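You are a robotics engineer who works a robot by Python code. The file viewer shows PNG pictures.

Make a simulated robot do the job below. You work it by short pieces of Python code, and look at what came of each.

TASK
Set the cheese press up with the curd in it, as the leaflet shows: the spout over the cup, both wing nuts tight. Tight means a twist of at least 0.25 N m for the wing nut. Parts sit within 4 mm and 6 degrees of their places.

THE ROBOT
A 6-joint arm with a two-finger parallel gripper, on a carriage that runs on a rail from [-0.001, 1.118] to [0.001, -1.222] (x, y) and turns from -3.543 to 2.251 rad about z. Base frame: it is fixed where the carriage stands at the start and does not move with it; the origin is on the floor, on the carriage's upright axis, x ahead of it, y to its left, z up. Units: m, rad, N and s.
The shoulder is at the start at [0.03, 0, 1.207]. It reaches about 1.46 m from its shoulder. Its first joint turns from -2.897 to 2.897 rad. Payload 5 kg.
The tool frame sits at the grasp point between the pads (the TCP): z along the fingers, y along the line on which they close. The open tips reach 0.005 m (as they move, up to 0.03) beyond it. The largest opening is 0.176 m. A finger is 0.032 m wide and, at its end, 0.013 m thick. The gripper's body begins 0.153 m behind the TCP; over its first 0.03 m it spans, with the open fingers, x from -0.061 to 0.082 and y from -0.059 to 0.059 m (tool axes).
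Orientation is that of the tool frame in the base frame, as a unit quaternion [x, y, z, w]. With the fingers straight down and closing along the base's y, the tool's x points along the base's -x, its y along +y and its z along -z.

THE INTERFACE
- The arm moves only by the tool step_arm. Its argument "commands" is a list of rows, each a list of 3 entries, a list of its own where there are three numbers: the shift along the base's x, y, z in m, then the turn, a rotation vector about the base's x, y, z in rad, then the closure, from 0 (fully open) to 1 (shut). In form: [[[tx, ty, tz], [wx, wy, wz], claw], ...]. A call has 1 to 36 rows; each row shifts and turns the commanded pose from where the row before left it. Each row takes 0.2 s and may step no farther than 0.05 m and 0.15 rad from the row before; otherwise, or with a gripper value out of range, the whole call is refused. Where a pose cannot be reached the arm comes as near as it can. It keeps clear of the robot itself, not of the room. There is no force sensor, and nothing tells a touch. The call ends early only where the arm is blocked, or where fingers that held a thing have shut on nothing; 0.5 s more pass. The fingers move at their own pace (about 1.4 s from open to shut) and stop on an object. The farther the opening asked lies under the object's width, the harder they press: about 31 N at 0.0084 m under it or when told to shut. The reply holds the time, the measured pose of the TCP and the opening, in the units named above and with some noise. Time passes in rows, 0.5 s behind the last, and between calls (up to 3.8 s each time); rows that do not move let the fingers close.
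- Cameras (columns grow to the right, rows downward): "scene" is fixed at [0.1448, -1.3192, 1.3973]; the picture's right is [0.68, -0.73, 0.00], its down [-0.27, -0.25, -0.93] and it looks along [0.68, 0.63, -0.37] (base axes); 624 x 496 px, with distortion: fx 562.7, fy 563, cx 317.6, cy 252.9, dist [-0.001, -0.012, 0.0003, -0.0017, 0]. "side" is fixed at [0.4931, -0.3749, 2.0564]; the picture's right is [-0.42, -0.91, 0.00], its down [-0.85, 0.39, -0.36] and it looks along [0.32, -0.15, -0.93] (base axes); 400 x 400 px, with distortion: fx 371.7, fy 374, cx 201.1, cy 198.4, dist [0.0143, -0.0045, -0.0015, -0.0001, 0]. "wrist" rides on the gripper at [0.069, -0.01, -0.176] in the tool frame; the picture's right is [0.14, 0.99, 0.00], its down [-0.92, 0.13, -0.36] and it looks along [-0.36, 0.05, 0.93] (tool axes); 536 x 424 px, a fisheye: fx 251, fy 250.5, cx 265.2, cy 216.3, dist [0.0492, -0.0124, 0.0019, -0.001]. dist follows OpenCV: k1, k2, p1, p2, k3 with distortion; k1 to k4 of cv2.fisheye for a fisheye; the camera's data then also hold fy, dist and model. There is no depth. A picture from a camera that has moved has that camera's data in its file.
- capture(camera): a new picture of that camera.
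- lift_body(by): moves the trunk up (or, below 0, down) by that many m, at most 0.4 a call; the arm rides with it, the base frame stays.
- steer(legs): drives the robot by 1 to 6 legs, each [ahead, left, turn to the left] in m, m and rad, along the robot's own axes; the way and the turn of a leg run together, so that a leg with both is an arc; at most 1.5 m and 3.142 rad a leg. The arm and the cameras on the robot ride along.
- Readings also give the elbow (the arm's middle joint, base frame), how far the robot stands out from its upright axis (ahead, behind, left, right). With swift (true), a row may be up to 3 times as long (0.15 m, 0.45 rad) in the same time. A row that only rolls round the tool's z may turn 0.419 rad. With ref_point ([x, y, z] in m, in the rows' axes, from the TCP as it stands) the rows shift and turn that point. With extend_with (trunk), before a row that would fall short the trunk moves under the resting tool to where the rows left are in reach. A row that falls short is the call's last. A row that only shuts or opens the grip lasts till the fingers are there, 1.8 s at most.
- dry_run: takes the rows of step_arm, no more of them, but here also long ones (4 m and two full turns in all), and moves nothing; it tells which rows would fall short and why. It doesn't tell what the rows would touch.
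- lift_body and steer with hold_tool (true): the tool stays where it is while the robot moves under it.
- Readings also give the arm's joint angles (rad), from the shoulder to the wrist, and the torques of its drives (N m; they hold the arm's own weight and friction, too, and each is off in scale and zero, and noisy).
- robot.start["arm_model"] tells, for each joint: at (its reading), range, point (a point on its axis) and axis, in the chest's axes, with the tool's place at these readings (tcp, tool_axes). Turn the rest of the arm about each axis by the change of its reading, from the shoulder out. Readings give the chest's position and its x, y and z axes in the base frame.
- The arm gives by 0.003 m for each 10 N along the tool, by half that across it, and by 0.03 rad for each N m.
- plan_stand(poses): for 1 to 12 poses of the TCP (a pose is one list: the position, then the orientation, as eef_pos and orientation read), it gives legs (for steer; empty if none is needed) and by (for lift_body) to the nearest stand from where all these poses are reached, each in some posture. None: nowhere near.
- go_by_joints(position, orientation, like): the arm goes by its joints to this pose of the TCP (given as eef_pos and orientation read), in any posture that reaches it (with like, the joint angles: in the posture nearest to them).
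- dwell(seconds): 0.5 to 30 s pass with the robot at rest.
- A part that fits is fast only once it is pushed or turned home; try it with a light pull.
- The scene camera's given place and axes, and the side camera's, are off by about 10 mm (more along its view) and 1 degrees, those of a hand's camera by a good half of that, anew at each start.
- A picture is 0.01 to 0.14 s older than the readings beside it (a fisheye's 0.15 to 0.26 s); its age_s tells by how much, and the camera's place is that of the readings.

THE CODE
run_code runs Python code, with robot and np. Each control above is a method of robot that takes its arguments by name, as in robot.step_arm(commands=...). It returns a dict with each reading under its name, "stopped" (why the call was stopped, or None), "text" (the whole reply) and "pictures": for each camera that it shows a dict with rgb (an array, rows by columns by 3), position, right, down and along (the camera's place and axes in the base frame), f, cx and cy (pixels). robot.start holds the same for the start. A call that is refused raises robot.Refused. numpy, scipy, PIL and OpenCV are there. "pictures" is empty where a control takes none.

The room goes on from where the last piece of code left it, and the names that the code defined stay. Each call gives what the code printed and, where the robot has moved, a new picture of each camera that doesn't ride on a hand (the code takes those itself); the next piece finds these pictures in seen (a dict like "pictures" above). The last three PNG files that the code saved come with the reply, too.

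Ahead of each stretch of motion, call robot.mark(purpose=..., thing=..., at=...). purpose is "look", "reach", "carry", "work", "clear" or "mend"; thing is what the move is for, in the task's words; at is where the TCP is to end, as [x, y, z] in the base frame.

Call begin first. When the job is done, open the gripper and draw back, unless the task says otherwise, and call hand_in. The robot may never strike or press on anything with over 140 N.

Request:
begin()

```text
The code runs in /workdir/runs/start0.
clock: 0.0
eef_pos: [0.4119, -0.7241, 1.1806]
orientation: [-0.001, 1.0, 0.001, 0.0]
grip_width: 0.1759
joint angles: [1.087, 0.583, 0.0, 1.546, 0.0, 1.011, -1.087]
joint torques: [3.42, -57.15, -1.94, -13.16, 0.44, -1.08, 0.24]
elbow: [0.2169, -0.348, 1.7219]
trunk travel left (down, up): [-0.174, 0.176]
robot x, y, heading: [0.0014, 0.0008, 0.002]
stands out: [0.475, 0.247, 1.348, 1.452]
chest position: [-0.0007, 0.0007, 1.2076]
chest axes: [[1.0, 0.0, 0.0], [0.0, 1.0, 0.0], [0.0, 0.0, 1.0]]
at 0 s; pictures: scene, side
```

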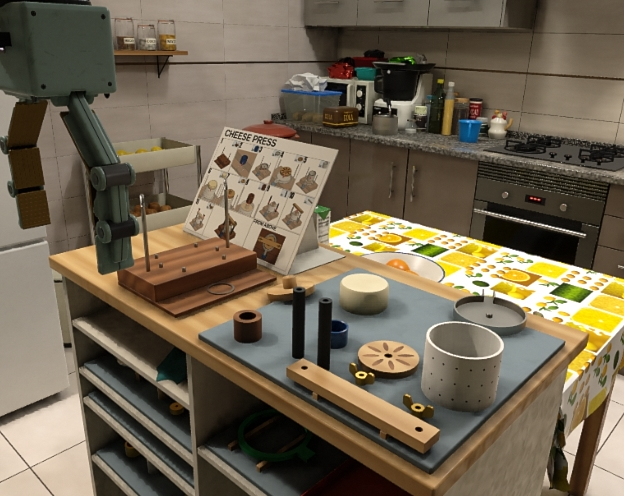

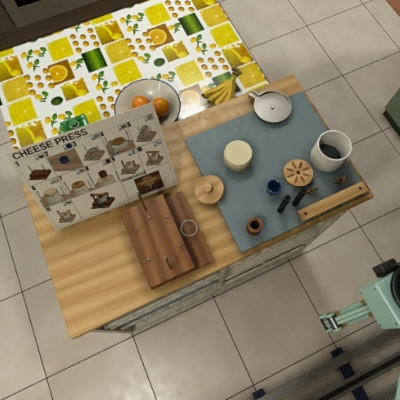

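```python
from PIL import Image
import cv2
print(robot.start.keys())
print(robot.start['arm_model'])
for c in ['scene','side','wrist']:
    r=robot.capture(camera=c)
    p=r['pictures'][c]
    print(c,{k:v for k,v in p.items() if k!='rgb'})
    Image.fromarray(p['rgb']).resize((p['rgb'].shape[1]*2,p['rgb'].shape[0]*2),Image.LANCZOS).save(c+'.png')
print(r['text'])
```

```text
dict_keys(['stopped', 'text', 'clock', 'eef_pos', 'orientation', 'grip_width', 'joint angles', 'joint torques', 'elbow', 'trunk travel left (down, up)', 'robot x, y, heading', 'stands out', 'chest position', 'chest axes', 'pictures', 'arm_model'])
{'at': [1.08751, 0.58329, 0.0, 1.54689, 0.0, 1.01124, -1.08751], 'range': [[-2.86234, 2.86234], [-1.46608, 2.05949], [0.0, 0.0], [0.03491, 2.56563], [-2.86234, 2.86234], [-2.00713, 2.00713], [-3.00197, 3.00197]], 'point': [[0.03, 0.0, -0.178], [0.03, 0.0, 0.0], [0.0799, -0.0951, 0.1627], [0.2137, -0.3501, 0.5174], [0.2841, -0.4842, 0.4756], [0.4101, -0.7243, 0.3059], [0.4101, -0.7243, 0.2359]], 'axis': [[0.0, 0.0, -1.0], [0.8855, 0.4647, 0.0], [0.0, 0.0, 0.0], [0.8855, 0.4647, 0.0], [0.3939, -0.7504, -0.5308], [0.8854, 0.4647, 0.0], [0.0, 0.0, -1.0]], 'slides': [False, False, False, False, False, False, False], 'tcp': [0.4101, -0.7243, -0.0271], 'tool_axes': [[-1.0, 0.0, 0.0], [0.0, 1.0, 0.0], [0.0, 0.0, -1.0]]}
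scene {'position': array([ 0.1448, -1.3192,  1.3973]), 'right': array([ 0.681 , -0.7323,  0.    ]), 'down': array([-0.2689, -0.25  , -0.9302]), 'along': array([ 0.6811,  0.6334, -0.3672]), 'f': 562.7, 'cx': 317.6, 'cy': 252.9, 'fy': 563.0, 'dist': array([-0.001 , -0.012 ,  0.0003, -0.0017,  0.    ]), 'model': 'radial', 'age_s': 0.036}
side {'position': array([ 0.4931, -0.3749,  2.0564]), 'right': array([-0.4209, -0.9071,  0.    ]), 'down': array([-0.847 ,  0.393 , -0.3581]), 'along': array([ 0.3248, -0.1507, -0.9337]), 'f': 371.7, 'cx': 201.1, 'cy': 198.4, 'fy': 374.0, 'dist': array([ 0.0143, -0.0045, -0.0015, -0.0001,  0.    ]), 'model': 'radial', 'age_s': 0.026}
wrist {'position': array([ 0.3408, -0.7342,  1.3561]), 'right': array([-1.380e-01,  9.904e-01, -4.000e-04]), 'down': array([0.9234, 0.1288, 0.3616]), 'along': array([ 0.3582,  0.0496, -0.9323]), 'f': 251.0, 'cx': 265.2, 'cy': 216.3, 'fy': 250.5, 'dist': array([ 0.0492, -0.0124,  0.0019, -0.001 ]), 'model': 'fisheye', 'age_s': 0.208}
taken
at 0 s; pictures: scene.png, side.png, wrist.png
```

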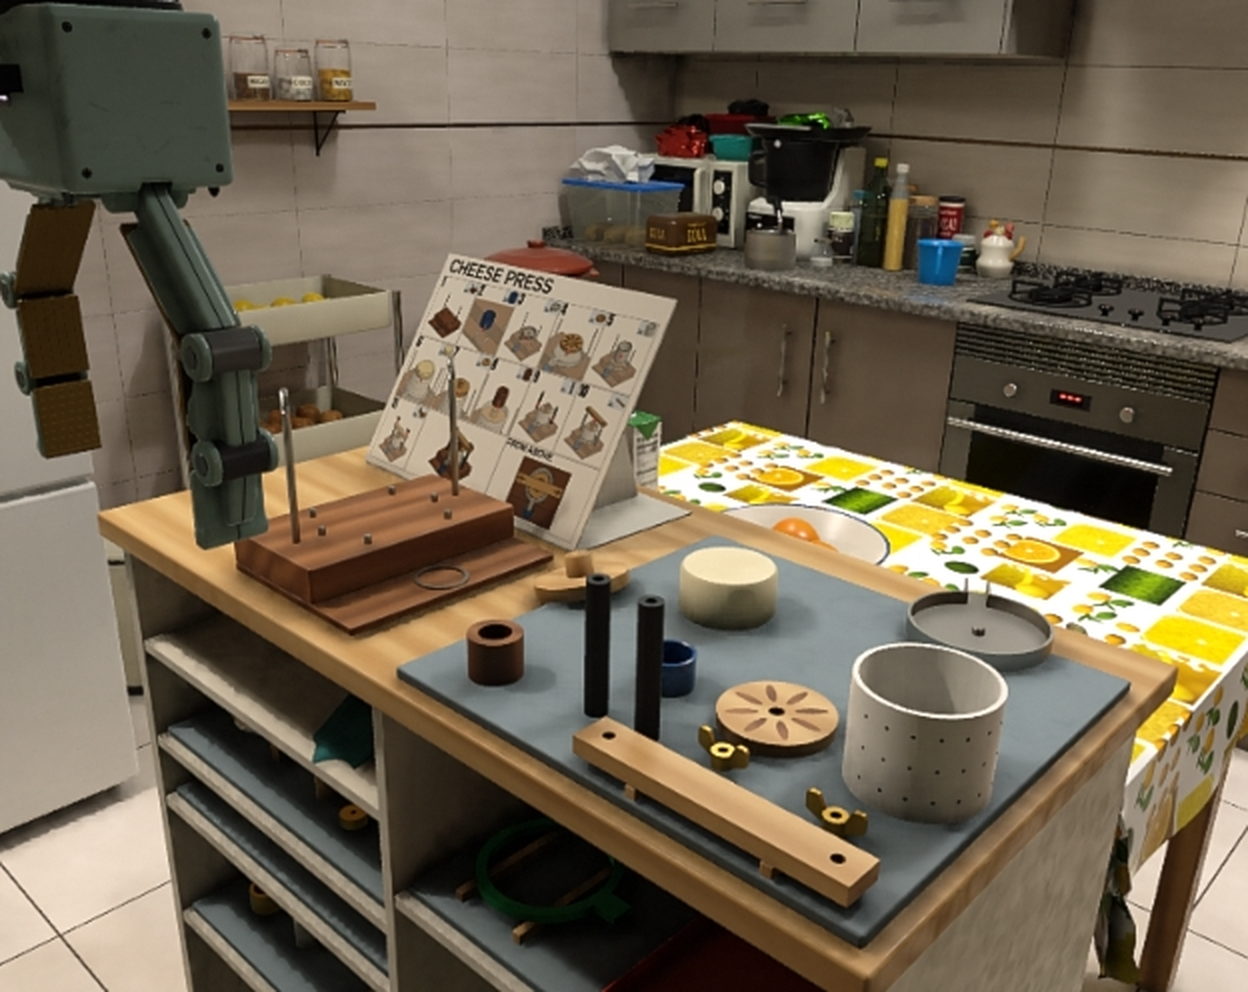

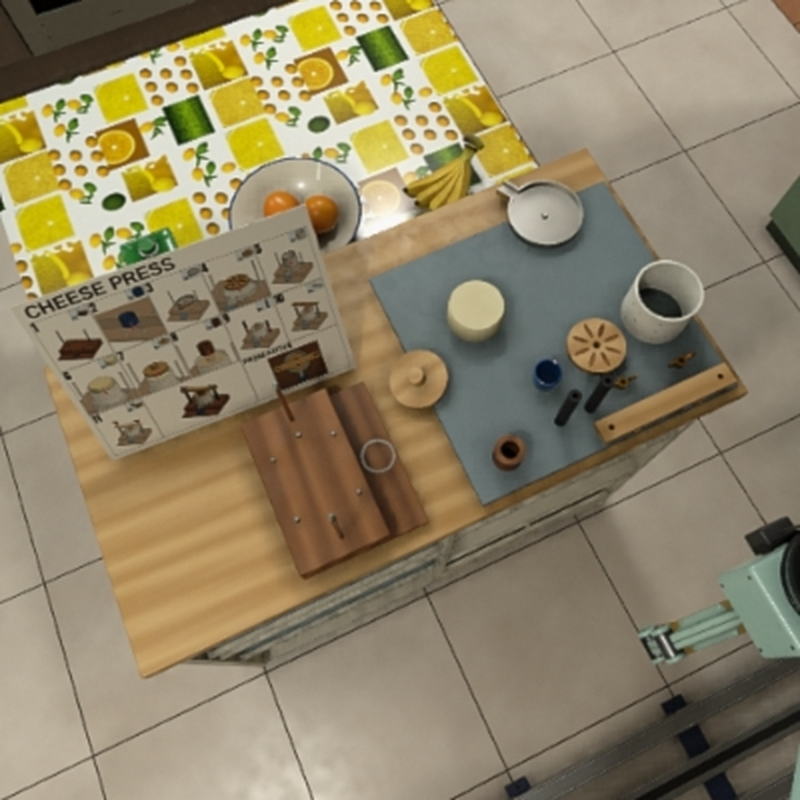

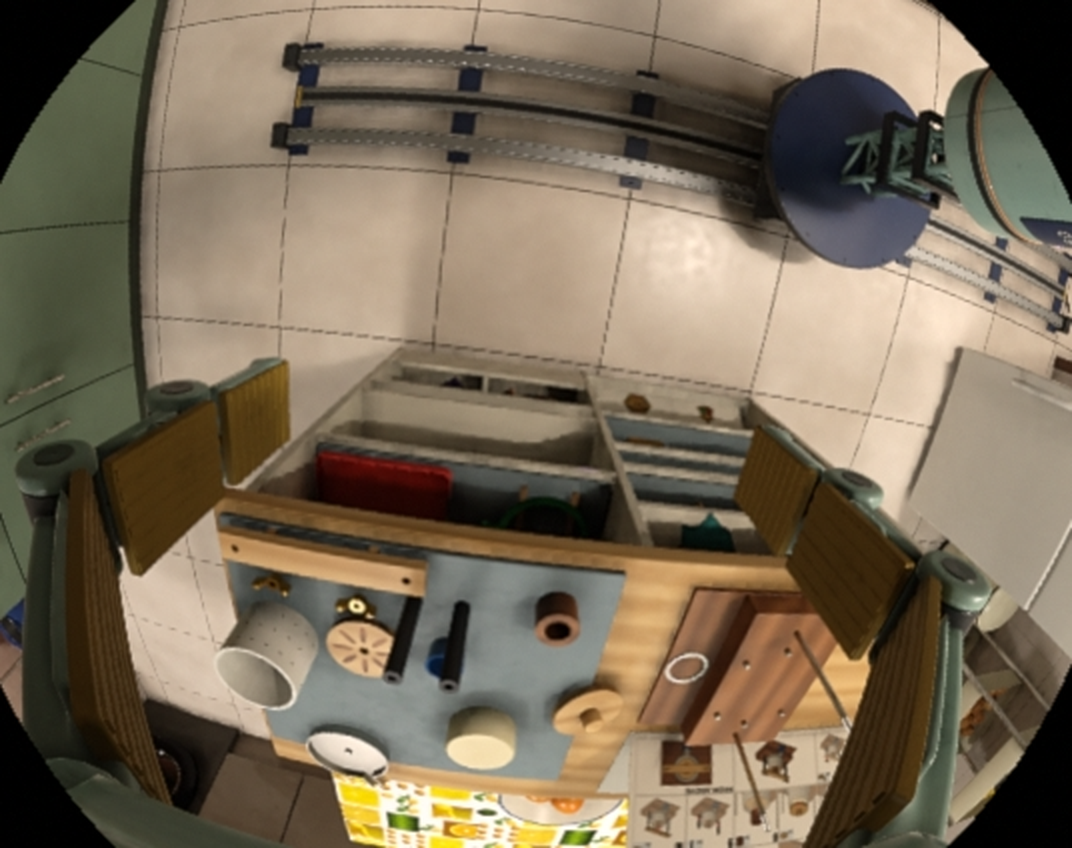

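```python
def avg(c,n=8):
    ims=[]
    for i in range(n):
        p=robot.capture(camera=c)['pictures'][c]
        ims.append(p['rgb'].astype(np.float32))
    p=dict(p); p['rgb']=np.clip(np.mean(ims,0)+.5,0,255).astype(np.uint8)
    return p
S0=avg('scene',16); D0=avg('side',16); W0=avg('wrist',16)
def rect(img,quad,w,h,name):
    M=cv2.getPerspectiveTransform(np.float32(quad),np.float32([[0,0],[w,0],[w,h],[0,h]]))
    o=cv2.warpPerspective(img,M,(w,h),flags=cv2.INTER_LANCZOS4)
    Image.fromarray(o).save(name)
rect(S0['rgb'],np.array([[449,253],[679,299],[574,551],[365,459]])/2-.25,1400,1000,'a.png')
rect(D0['rgb'],np.array([[12,305],[305,206],[357,368],[113,459]])/2-.25,1400,1000,'b.png')
print(robot.capture(camera='side')['clock'] if 'clock' in r else r.keys())
```

```text
dict_keys(['stopped', 'text', 'taken', 'pictures'])
at 0 s; pictures: a.png, b.png
```

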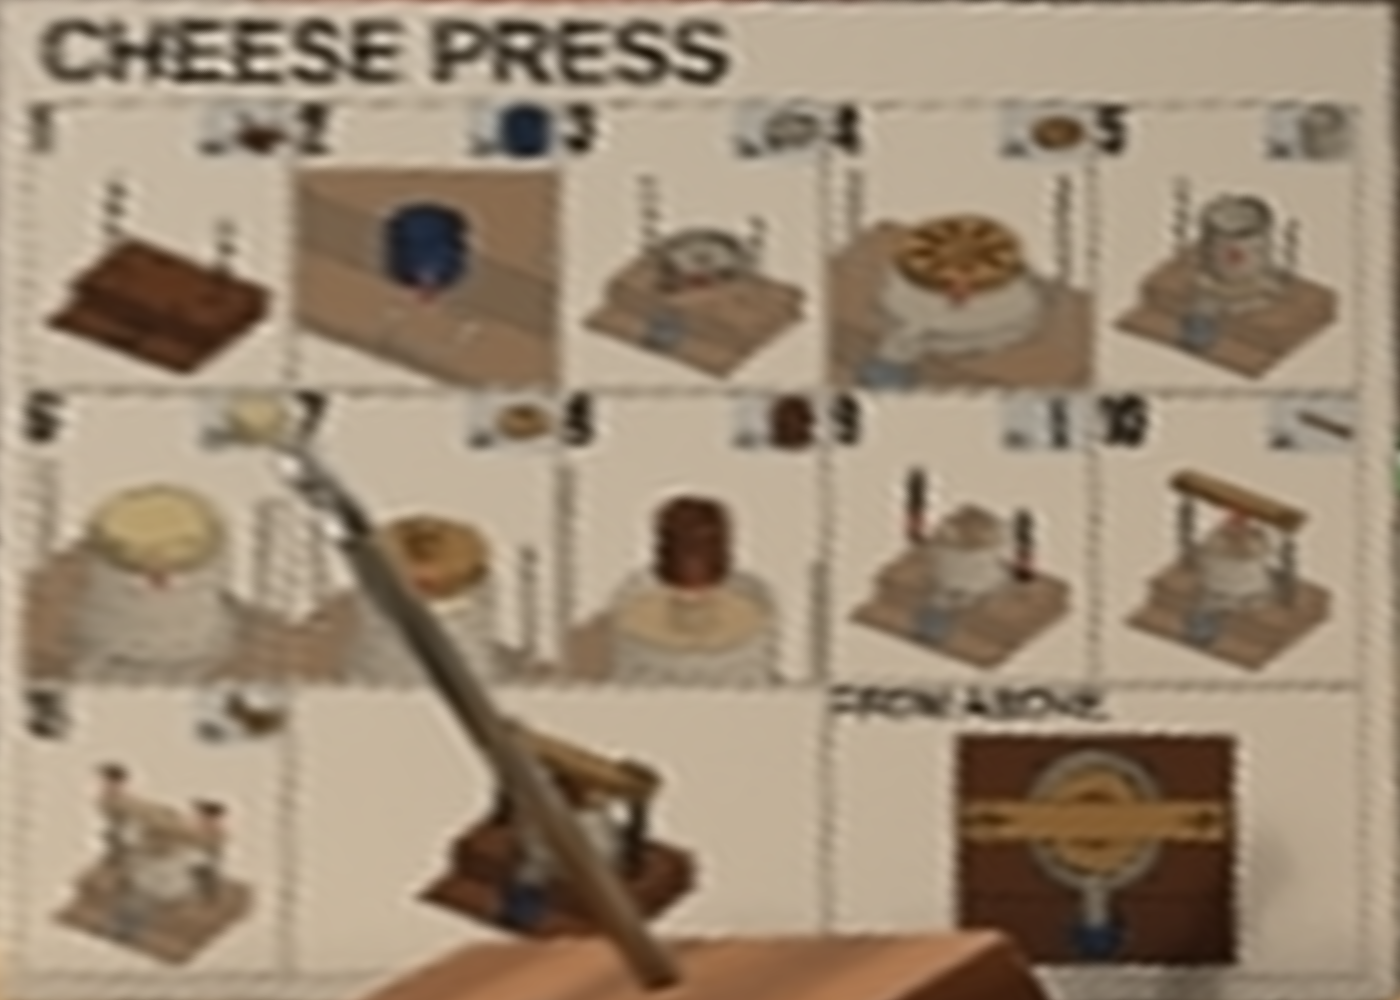

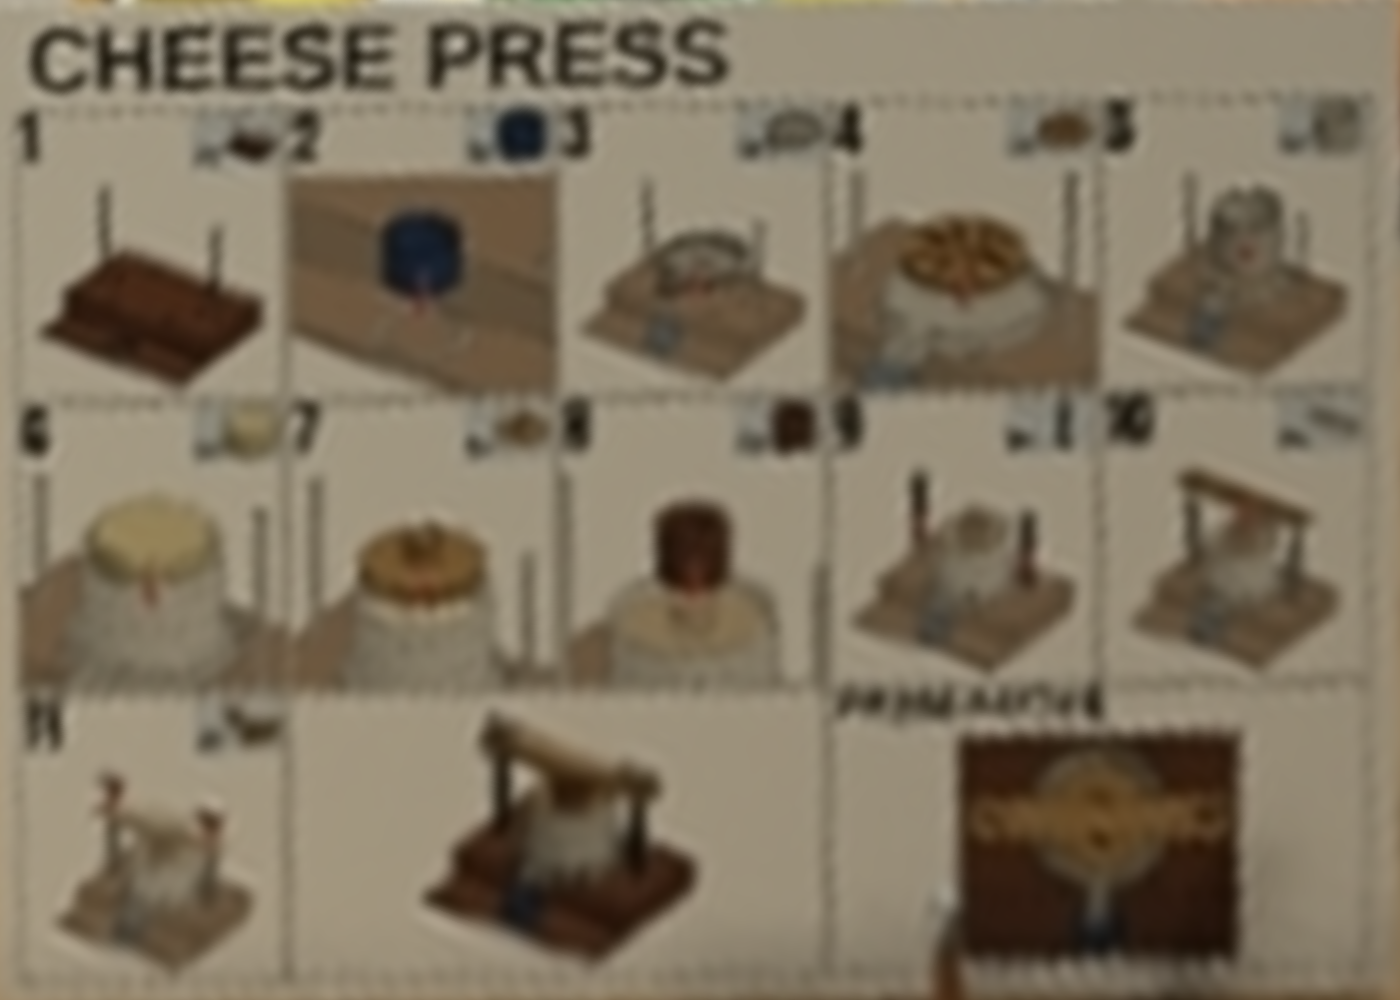

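```python
from scipy.spatial.transform import Rotation as Rot
from scipy.optimize import least_squares
from PIL import ImageDraw
def camR(p): 
    R=np.array([p['right'],p['down'],p['along']],float).T
    u,s,vt=np.linalg.svd(R); return u@vt
def Kmat(p): return np.array([[p['f'],0,p['cx']],[0,p['fy'],p['cy']],[0,0,1.]])
def proj(p,X):
    X=np.atleast_2d(np.array(X,float)); Xc=(X-p['position'])@camR(p)
    d=p['dist']
    if p['model']=='fisheye':
        r=np.hypot(Xc[:,0],Xc[:,1])+1e-12; th=np.arctan2(r,Xc[:,2])
        td=th*(1+d[0]*th**2+d[1]*th**4+d[2]*th**6+d[3]*th**8)
        x=Xc[:,0]/r*td; y=Xc[:,1]/r*td
    else:
        a=Xc[:,0]/Xc[:,2]; b=Xc[:,1]/Xc[:,2]; r2=a*a+b*b
        k=1+d[0]*r2+d[1]*r2**2+d[4]*r2**3
        x=a*k+2*d[2]*a*b+d[3]*(r2+2*a*a); y=b*k+d[2]*(r2+2*b*b)+2*d[3]*a*b
    return np.c_[p['f']*x+p['cx'],p['fy']*y+p['cy']]
def ray(p,uv):
    uv=np.array(uv,float).reshape(-1,1,2)
    if p['model']=='fisheye':
        x=(uv[:,0,0]-p['cx'])/p['f']; y=(uv[:,0,1]-p['cy'])/p['fy']; td=np.hypot(x,y)+1e-12; th=td.copy(); d=p['dist']
        for i in range(20): th=td/(1+d[0]*th**2+d[1]*th**4+d[2]*th**6+d[3]*th**8)
        v=np.c_[x/td*np.sin(th),y/td*np.sin(th),np.cos(th)]
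    else:
        n=cv2.undistortPoints(uv,Kmat(p),np.array(p['dist'],float))[:,0]
        v=np.c_[n,np.ones(len(n))]
    v=v@camR(p).T
    return v/np.linalg.norm(v,axis=1)[:,None]
def onz(p,uv,z):
    v=ray(p,uv); t=(z-p['position'][2])/v[:,2]
    return np.squeeze(p['position']+v*t[:,None])
def tri(obs):
    A=np.zeros((3,3)); b=np.zeros(3)
    for p,uv in obs:
        v=ray(p,uv)[0]; M=np.eye(3)-np.outer(v,v); A+=M; b+=M@p['position']
    X=np.linalg.solve(A,b)
    f=lambda X: np.concatenate([proj(p,X)[0]-uv for p,uv in obs])
    s=least_squares(f,X)
    return s.x,np.round(s.fun,1)
def zoom(p,box,name=None,s=None,pts=None,lines=None,gamma=1.0,tick=10):
    x0,y0,x1,y1=[int(round(v)) for v in box]
    if s is None: s=max(1,int(1200/max(x1-x0,y1-y0)))
    im=Image.fromarray((255*(p['rgb']/255.)**gamma).astype(np.uint8)).crop((x0,y0,x1,y1)).resize(((x1-x0)*s,(y1-y0)*s),Image.BICUBIC)
    d=ImageDraw.Draw(im)
    T=lambda u,v:((u-x0+.5)*s,(v-y0+.5)*s)
    for u in range((x0//tick+1)*tick,x1,tick):
        a=T(u,0)[0]; d.line([a,0,a,8],fill=(255,255,0)); d.text((a-8,10),str(u),fill=(255,255,0))
        for v in range((y0//tick+1)*tick,y1,tick):
            a,b=T(u,v); d.ellipse([a-1,b-1,a+1,b+1],fill=(0,255,255))
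    for v in range((y0//tick+1)*tick,y1,tick):
        b=T(0,v)[1]; d.line([0,b,8,b],fill=(255,255,0)); d.text((10,b-5),str(v),fill=(255,255,0))
    if pts is not None:
        for u,v in proj(p,pts):
            a,b=T(u,v); d.line([a-6,b,a+6,b],fill=(255,0,0)); d.line([a,b-6,a,b+6],fill=(255,0,0))
    if lines is not None:
        for L in lines:
            d.line([T(u,v) for u,v in proj(p,L)],fill=(0,255,0))
    if name: im.save(name)
    return im
np.set_printoptions(precision=4,suppress=True,linewidth=160)
zoom(S0,(105,165,325,325),'a.png',s=6)
zoom(S0,(225,255,445,465),'b.png',s=6)
zoom(S0,(380,275,600,485),'c.png',s=6)
```

```text
at 0 s; pictures: a.png, b.png, c.png
```

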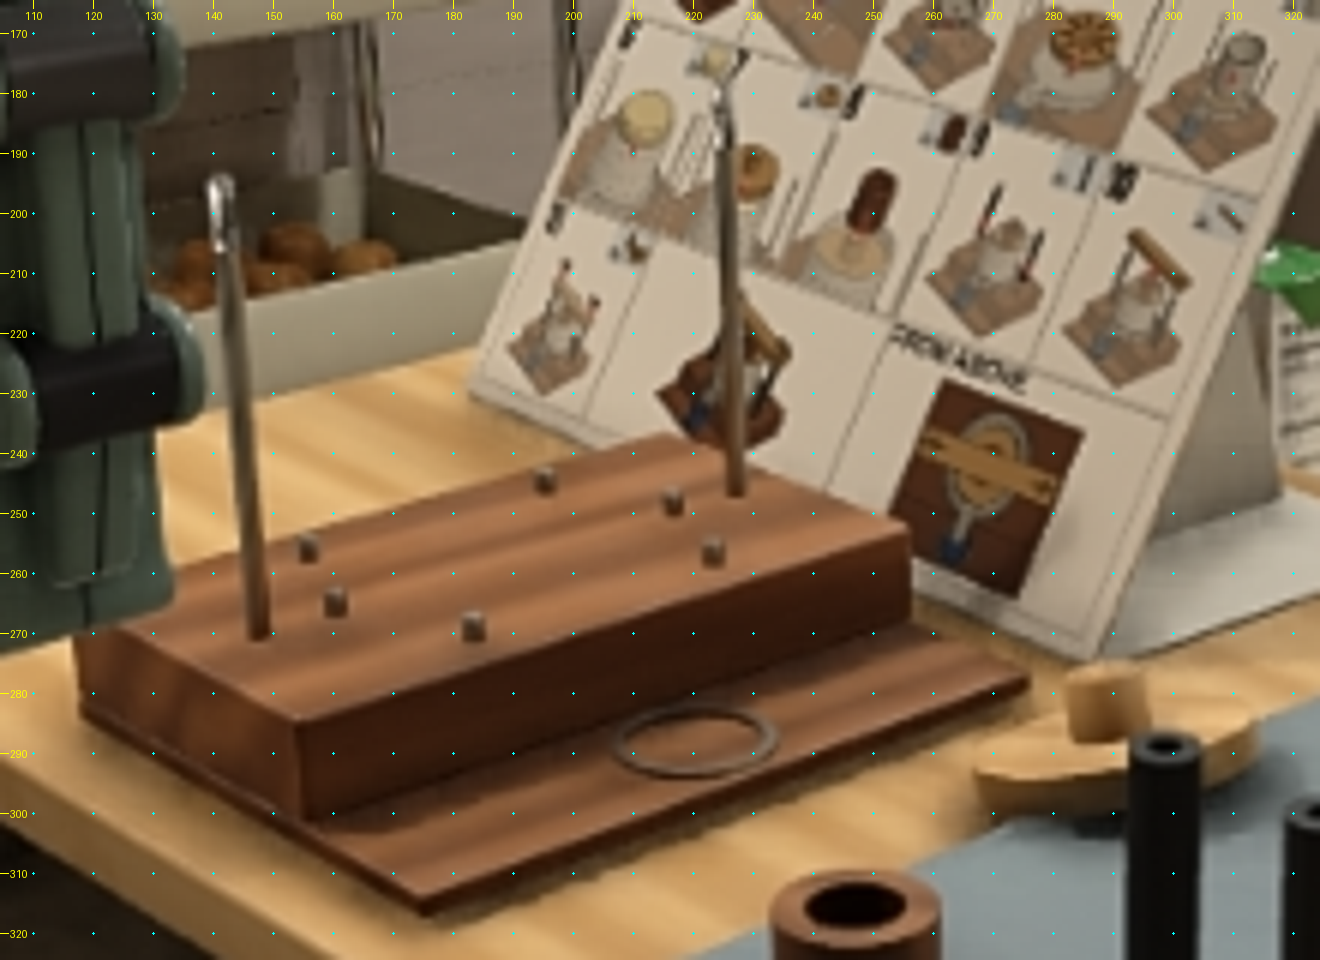

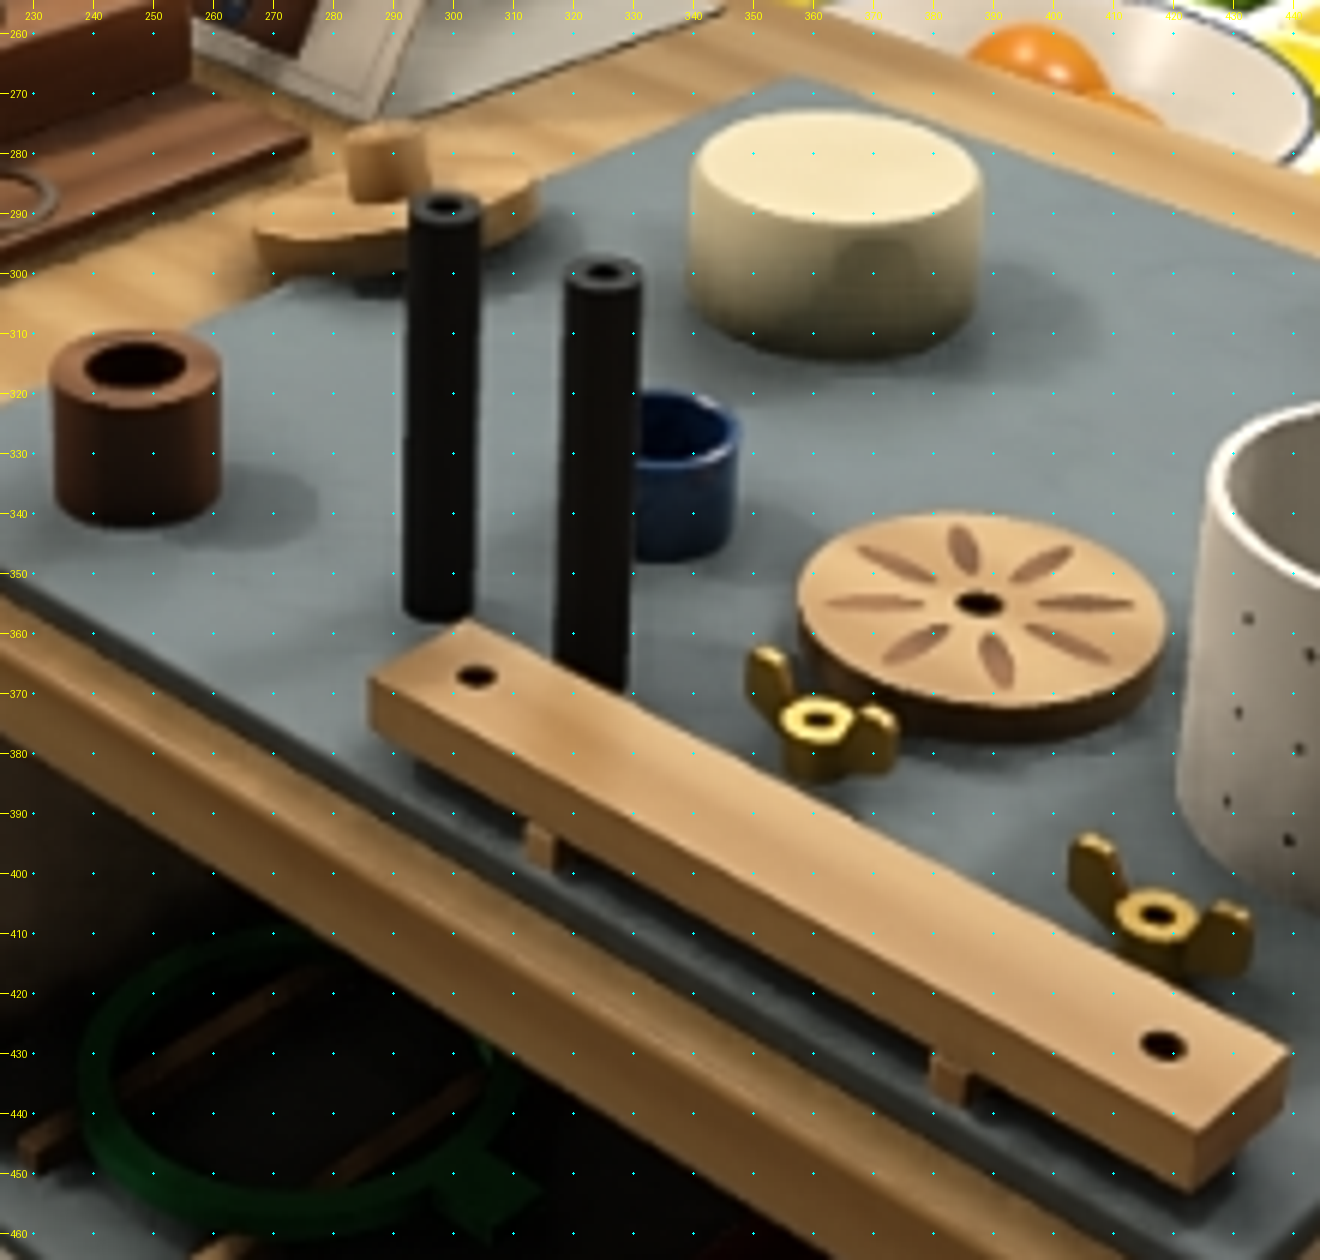

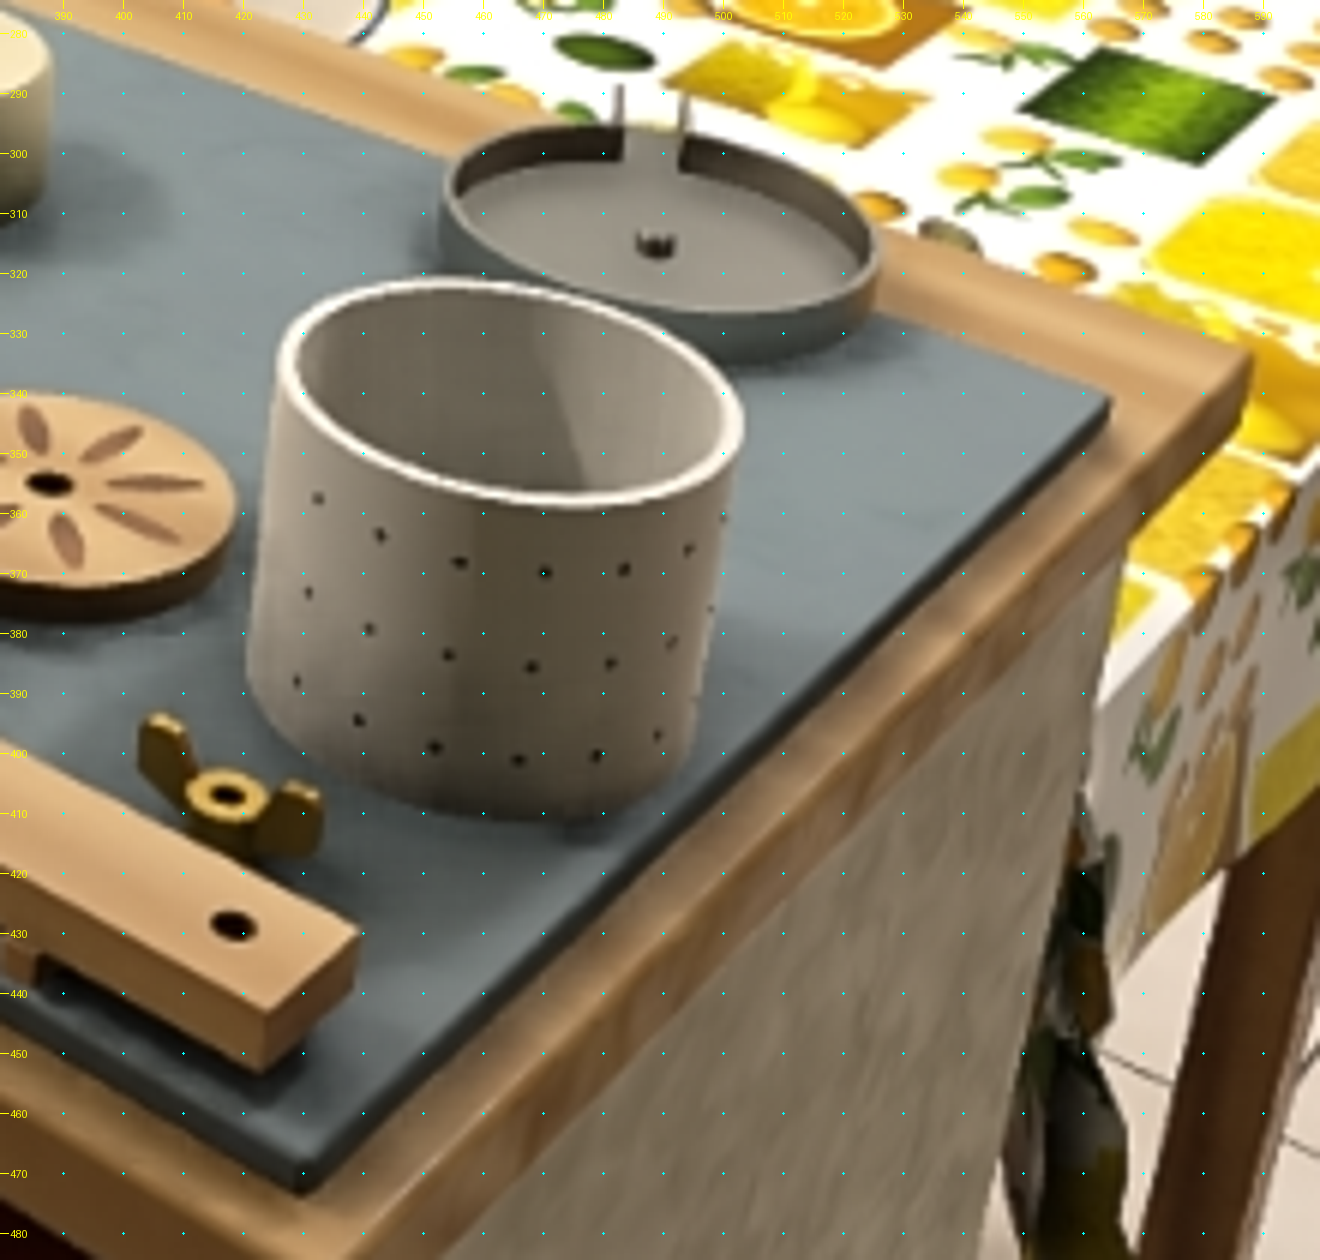

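```python
zoom(D0,(110,165,240,295),'a.png',s=9)
zoom(D0,(210,65,385,260),'b.png',s=7)
zoom(W0,(100,235,440,424),'c.png',s=4)
```

```text
at 0 s; pictures: a.png, b.png, c.png
```

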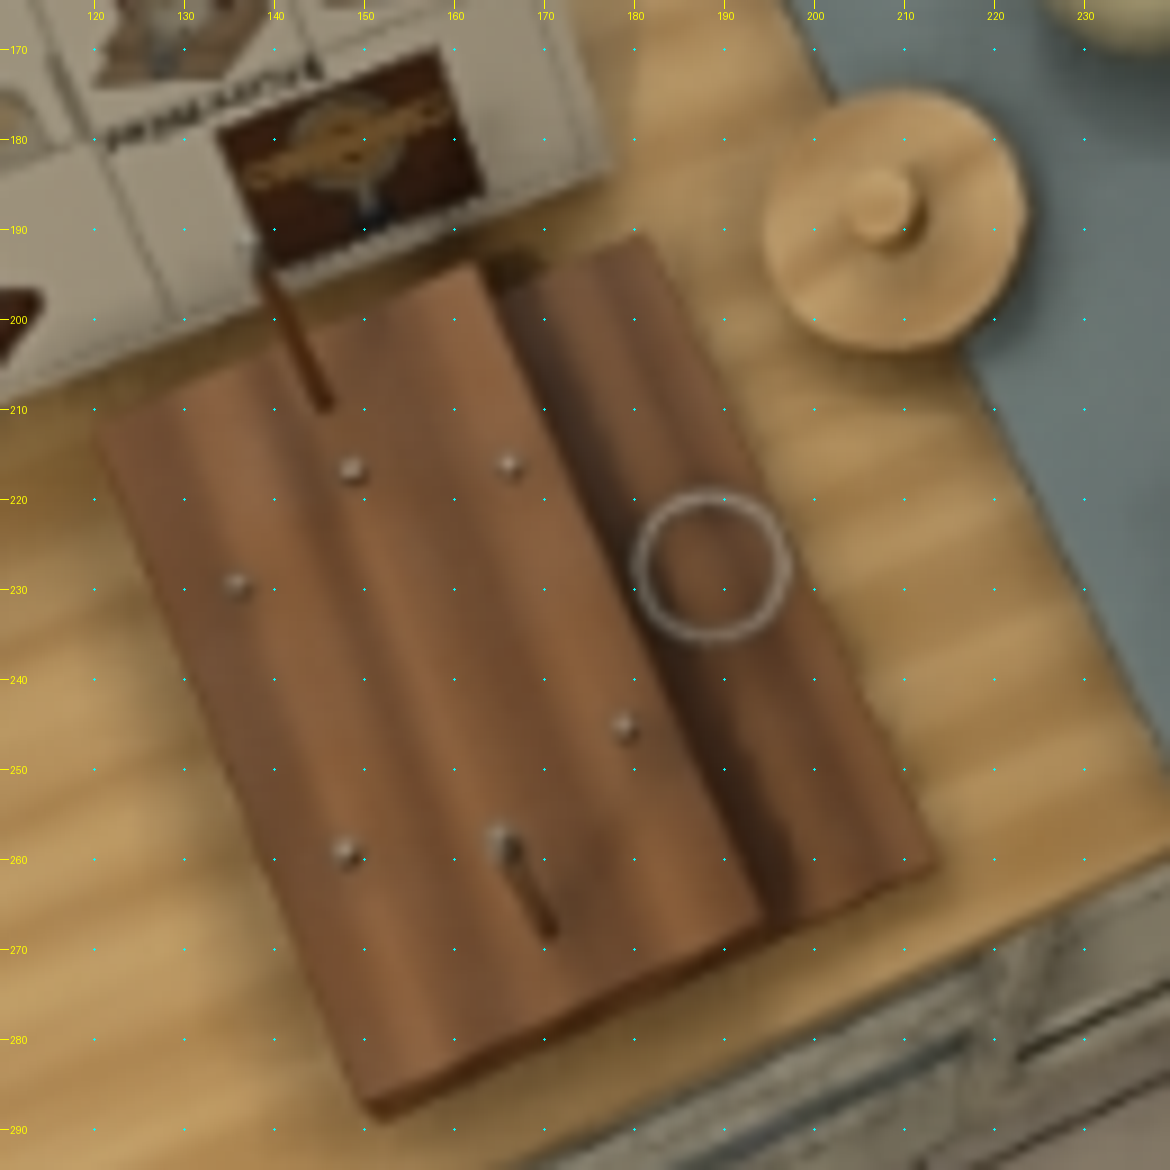

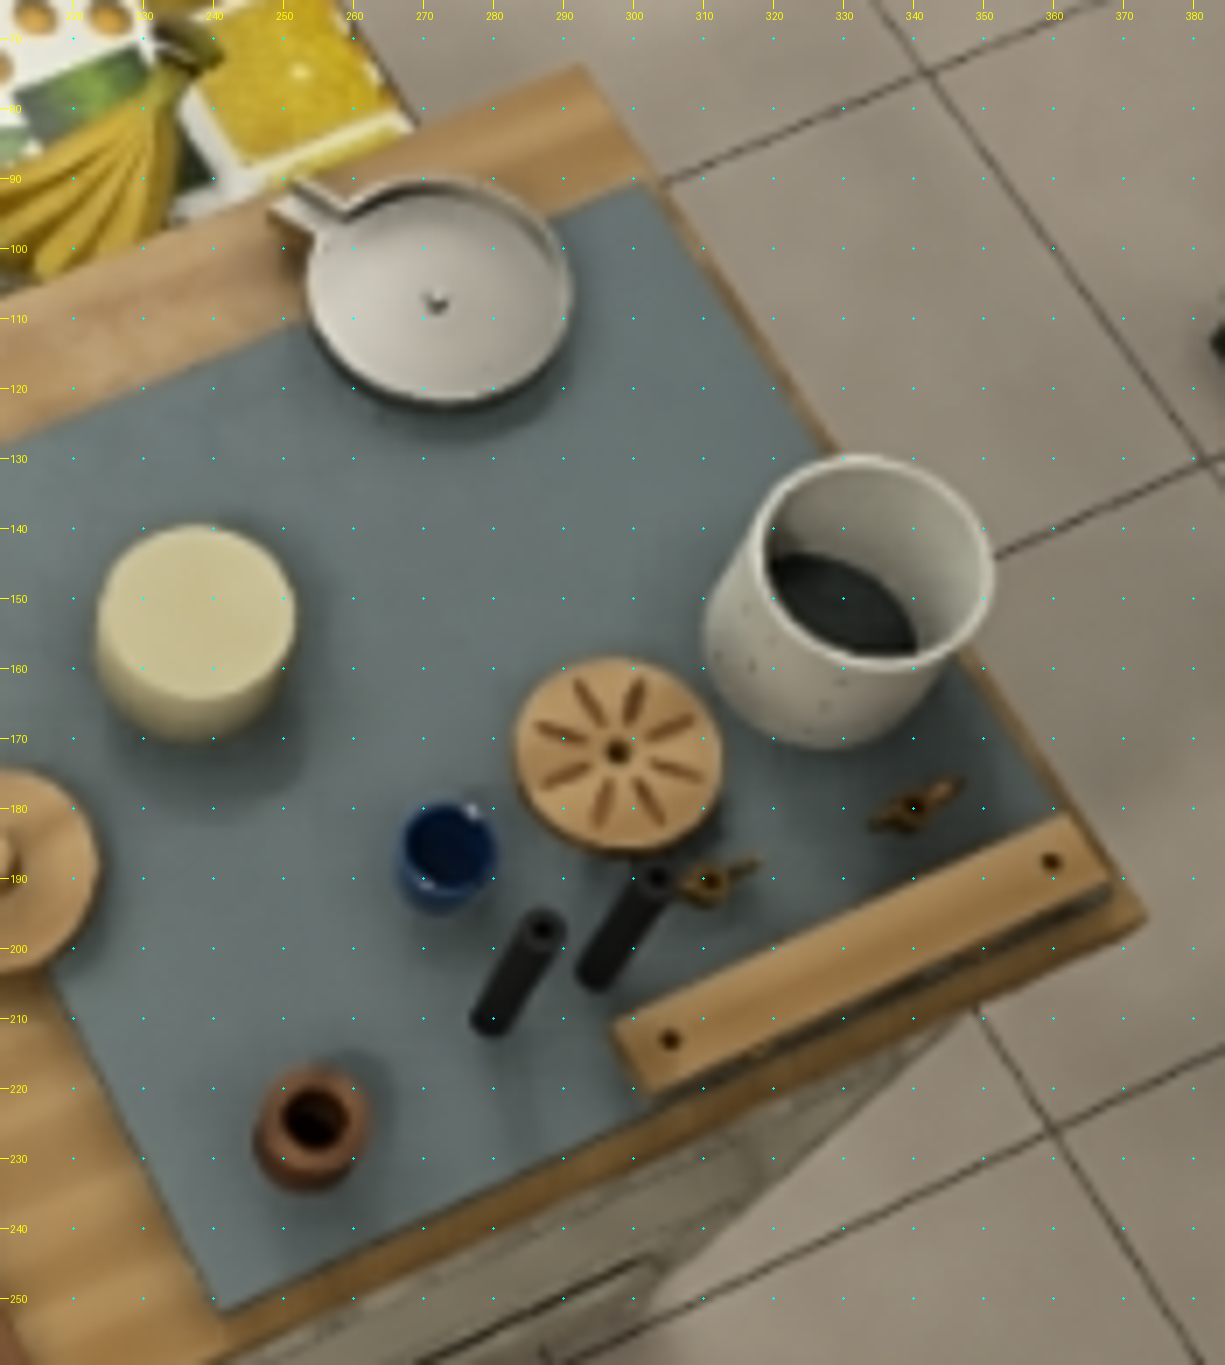

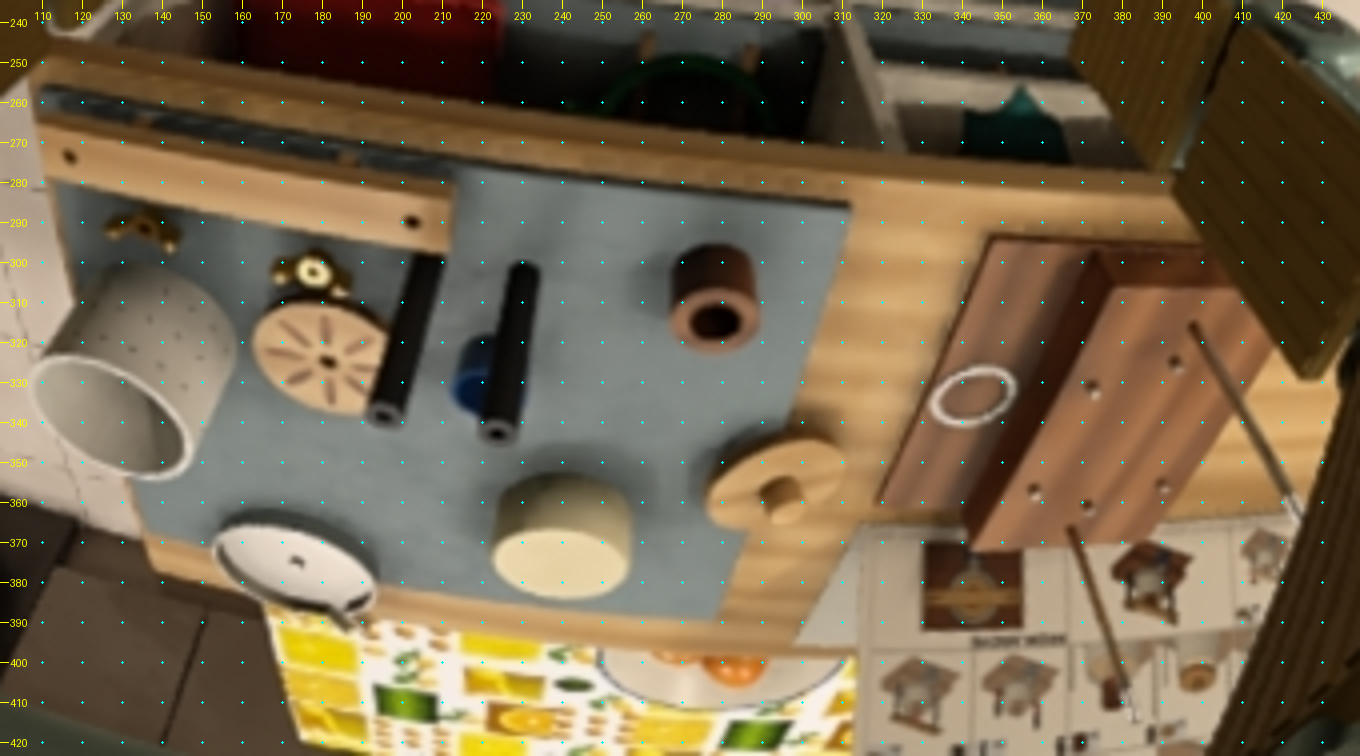

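```python
def Z(x0,y0,s,d): return {k:np.array([v[0]/s+x0-.5,v[1]/s+y0-.5]) for k,v in d.items()}
oS={**Z(105,165,6,dict(pa=(308,541),pb=(336,594),pc=(473,617),pd=(545,473),pe=(673,492),pf=(713,543),rNb=(259,637),rNt=(220,177),rFb=(736,494),ring=(695,740),kmm=(298,724),kpm=(909,526),kpp=(668,432),lmm=(425,902),lpm=(1029,676))),
 **Z(225,255,6,dict(t1=(445,206),t2=(603,272),blk=(135,366),disc=(979,603),h1=(476,677),h2=(1163,1046),n1=(819,719),n2=(1157,915),curd=(837,166),knob=(385,133),bmp=(370,681),bpp=(470,620),bpm=(1288,1050),bmm=(1196,1132))),
 **Z(380,275,6,dict(tpin=(656,232),mpm=(1109,398),Tpm=(1252,353)))}
oD={**Z(110,165,9,dict(pa=(346,851),pc=(624,726),pd=(236,585),pe=(351,469),pf=(509,465),rNb=(549,932),rNt=(501,838),rFb=(326,408),rFt=(250,250),ring=(711,566),kmm=(767,916),kpm=(472,259),kpp=(92,424),lmm=(938,862),lpm=(644,231),knob=(880,204))),
 **Z(210,65,7,dict(t1=(542,929),t2=(657,877),blk=(315,1119),disc=(618,751),h1=(670,1040),h2=(1051,862),n1=(710,881),n2=(912,809),curd=(197,611),tpin=(437,298),mpm=(641,183),mmp=(224,1313),Tpm=(581,63),bmp=(652,1096),bpp=(612,1022),bpm=(1063,812),bmm=(1113,881)))}
oW0=Z(100,235,4,dict(h1=(412,222),h2=(69,156),n1=(313,272),n2=(143,228),disc=(328,362),t1=(497,433),t2=(385,414),blk=(715,321),curd=(561,563),tpin=(297,564),ring=(973,396),knob=(786,513),pc=(1094,390),pb=(1177,365),pf=(1036,492),pe=(1089,509),pd=(1164,488),rNb=(1193,325),rFb=(1071,528),rFt=(1135,718),lmm=(992,238),lpm=(877,505),kmm=(1114,288),kpm=(974,551),mmp=(851,209)))
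views={'S':('scene',S0,oS),'D':('side',D0,oD),'W0':('wrist',W0,oW0)}
CAL={'scene':np.zeros(6),'side':np.zeros(6),'wrist':np.zeros(6)}
def corr(p,c):
    R=camR(p); q=dict(p); q['position']=p['position']+R@c[:3]
    R2=R@Rot.from_rotvec(c[3:]).as_matrix(); q['right'],q['down'],q['along']=R2.T
    return q
def kind(p): return 'wrist' if p['model']=='fisheye' else ('scene' if p['f']>500 else 'side')
def C(p): return corr(p,CAL[kind(p)])
PT={}
def BA(extra=None,verbose=True):
    names=sorted({k for v in views.values() for k in v[2] if sum(k in w[2] for w in views.values())>=2})
    X0=[PT[n] if n in PT else tri([(C(v[1]),v[2][n]) for v in views.values() if n in v[2]])[0] for n in names]
    cams=['scene','side','wrist']; wv=[k for k,v in views.items() if v[0]=='wrist']
    sig={'scene':[.007,.007,.012,.012,.012,.012],'side':[.007,.007,.012,.012,.012,.012],'wrist':[.004,.004,.006,.007,.007,.007]}
    def unpack(x):
        cal={c:x[6*i:6*i+6] for i,c in enumerate(cams)}
        pv={k:x[18+6*i:24+6*i] for i,k in enumerate(wv)}
        P=dict(zip(names,x[18+6*len(wv):].reshape(-1,3))); return cal,pv,P
    def f(x,rep=False):
        cal,pv,P=unpack(x); r=[]
        for k,(c,p,o) in views.items():
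            ns=[n for n in o if n in P]
            if not ns: continue
            q=corr(p,cal[c])
            if k in pv: q=corr(q,pv[k])
            e=proj(q,[P[n] for n in ns])-np.array([o[n] for n in ns])
            if rep: print(k,'rms %.2f'%np.sqrt((e**2).mean()),{n:tuple(np.round(v,1)) for n,v in zip(ns,e) if np.abs(v).max()>.8})
            r.append(e.ravel()/.35)
        for c in cams: r.append(cal[c]/sig[c])
        for k in wv: r.append(pv[k]/[.0004,.0004,.0004,.0015,.0015,.0015])
        if extra: r.append(np.array(extra(P,cal)))
        return np.concatenate(r)
    x0=np.concatenate([CAL[c] for c in cams]+[np.zeros(6*len(wv))]+[np.ravel(X0)])
    s=least_squares(f,x0,loss='soft_l1',f_scale=2,x_scale=.001)
    cal,pv,P=unpack(s.x); CAL.update(cal); PT.update(P)
    global PV; PV=pv
    if verbose:
        f(s.x,True); cov=np.linalg.inv(s.jac.T@s.jac); sd=np.sqrt(np.diag(cov)); sc,_,sP=unpack(sd)
        for c in cams: print(c,cal[c],sc[c])
        for n in names: print(n,P[n],np.round(sP[n]*1000,1))
def extra(P,cal):
    r=[]
    for g in [['pa','pb','pc','pd','pe','pf'],['kmm','kpm','kpp','rNb','rFb'],['lmm','lpm'],['h1','h2','bmp','bpp','bpm','bmm'],['n1','n2'],['t1','t2'],['mpm','mmp'],['rNt','rFt']]:
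        z=np.array([P[n][2] for n in g if n in P]); r+=list((z-z.mean())/.0005)
    for a,b in [('rNb','rNt'),('rFb','rFt')]: r+=list((P[a]-P[b])[:2]/.0005)
    return r
BA(extra)
```

```text
S rms 0.15 {}
D rms 0.19 {}
W0 rms 0.21 {}
scene [ 0.0043 -0.0059  0.0147  0.0127  0.014  -0.0204] [0.0051 0.0051 0.0077 0.0027 0.0052 0.0027]
side [ 0.0011 -0.0037 -0.005  -0.0177 -0.0047  0.0054] [0.0055 0.005  0.0087 0.0038 0.0041 0.005 ]
wrist [ 0.0008 -0.0039  0.002  -0.0087 -0.0006 -0.0003] [0.0034 0.0039 0.0049 0.0034 0.0036 0.0049]
Tpm [ 1.1807 -1.0686  0.9028] [10.3  7.2  7.6]
blk [ 0.714  -0.6537  0.9569] [5.6 4.3 6.9]
bmm [ 0.6618 -1.0393  0.9436] [5.4 5.4 7. ]
bmp [ 0.6627 -0.8002  0.9427] [5.2 4.3 7. ]
bpm [ 0.6986 -1.0386  0.943 ] [5.7 5.5 7. ]
bpp [ 0.6997 -0.7993  0.9432] [5.5 4.4 7. ]
curd [ 0.9533 -0.7167  0.9644] [7.7 5.  7. ]
disc [ 0.8172 -0.8742  0.9299] [6.4 4.9 7.2]
h1 [ 0.6818 -0.8186  0.9432] [5.3 4.3 7. ]
h2 [ 0.6807 -1.0193  0.9433] [5.5 5.3 7. ]
kmm [ 0.6748 -0.4328  0.9558] [5.6 5.3 7.1]
knob [ 0.8894 -0.5764  0.9521] [7.2 5.1 7.1]
kpm [ 0.9289 -0.4342  0.956 ] [7.7 5.9 7.2]
kpp [ 0.9294 -0.2918  0.956 ] [8.  7.  7.2]
lmm [ 0.6749 -0.4965  0.9151] [5.5 4.9 7.4]
lpm [ 0.9286 -0.4984  0.9151] [7.7 5.6 7.4]
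mmp [ 0.6609 -0.5853  0.9154] [5.3 4.5 7.4]
mpm [ 1.0957 -1.0536  0.9152] [9.4 6.8 7.4]
n1 [ 0.7421 -0.8794  0.9309] [5.8 4.7 7.1]
n2 [ 0.7333 -0.9846  0.9309] [5.8 5.2 7.1]
pa [ 0.753  -0.316   0.9635] [6.4 6.4 7.1]
pb [ 0.7311 -0.3666  0.9636] [6.2 6.  7.1]
pc [ 0.752  -0.4161  0.9636] [6.2 5.6 7.1]
pd [ 0.8531 -0.3165  0.9636] [7.2 6.6 7.1]
pe [ 0.8736 -0.3671  0.9637] [7.3 6.2 7.1]
pf [ 0.852  -0.4169  0.9636] [7.  5.8 7.1]
rFb [ 0.9013 -0.3679  0.9565] [7.5 6.2 7.2]
rFt [ 0.9012 -0.3679  1.1126] [7.5 6.2 6. ]
rNb [ 0.7025 -0.3655  0.9562] [5.8 5.8 7.1]
rNt [ 0.7027 -0.3655  1.1132] [5.8 5.8 6. ]
ring [ 0.8017 -0.4686  0.9205] [6.6 5.4 7.4]
t1 [ 0.7305 -0.7587  1.0353] [5.5 4.2 6.3]
t2 [ 0.7301 -0.8135  1.0352] [5.5 4.3 6.2]
tpin [ 1.0749 -0.9189  0.9275] [9.  6.  7.3]
at 0 s; pictures: none, as the robot has not moved
```

```python
for i in range(4):
    p=robot.capture(camera='wrist')['pictures']['wrist']; print(p['position'],p['along'],p['age_s'], p['rgb'][300,300])
from scipy.ndimage import map_coordinates, gaussian_filter
def circ(c,r,n=72,a0=0,a1=2*np.pi,R=None):
    a=np.linspace(a0,a1,n); P=np.c_[r*np.cos(a),r*np.sin(a),0*a]
    if R is not None: P=P@R.T
    return P+np.array(c)
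def cyl(x,y,r,z0,z1): return [circ((x,y,z0),r),circ((x,y,z1),r)]
zm=.915
def model():
    L=[]
    L+=cyl(*PT['disc'][:2],.046,zm,.930)+cyl(*PT['curd'][:2],.043,zm,.9644)+cyl(*PT['blk'][:2],.021,zm,.957)+[circ(PT['blk'],.012)]
    for t in ['t1','t2']: L+=cyl(*PT[t][:2],.009,zm,1.035)
    L+=cyl(*PT['tpin'][:2],.066,zm,.933)+cyl(*mo[:2],.052,zm,mo[2])+cyl(*cup[:2],.021,zm,cup[2])
    return L
mo,e=tri([(C(S0),Z(380,275,6,{0:(510,392)})[0]),(C(D0),Z(210,65,7,{0:(872,563)})[0]),(C(W0),Z(100,235,4,{0:(112,417)})[0])]);print(mo,e)
cup,e=tri([(C(S0),Z(225,255,6,{0:(661,429)})[0]),(C(D0),Z(210,65,7,{0:(448,847)})[0])]);print(cup,e)
zoom(C(S0),(225,255,445,400),'a.png',s=6,lines=model())
zoom(C(S0),(400,275,540,425),'b.png',s=8,lines=model())
zoom(C(D0),(210,65,385,260),'c.png',s=7,lines=model())
```

```text
[ 0.3408 -0.7342  1.3561] [ 0.3582  0.0496 -0.9323] 0.208 [120 127 123]
[ 0.3408 -0.7342  1.3561] [ 0.3582  0.0496 -0.9323] 0.208 [119 124 120]
[ 0.3408 -0.7342  1.3561] [ 0.3582  0.0496 -0.9323] 0.208 [120 127 122]
[ 0.3408 -0.7342  1.3561] [ 0.3582  0.0496 -0.9323] 0.208 [132 139 134]
[ 0.8301 -0.9938  0.9998] [-0.2  0.1 -0.4 -0.1 -0.5  0.1]
[ 0.8045 -0.7721  0.9476] [-0.   0.   0.  -0.1]
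at 0 s; pictures: a.png, b.png, c.png
```

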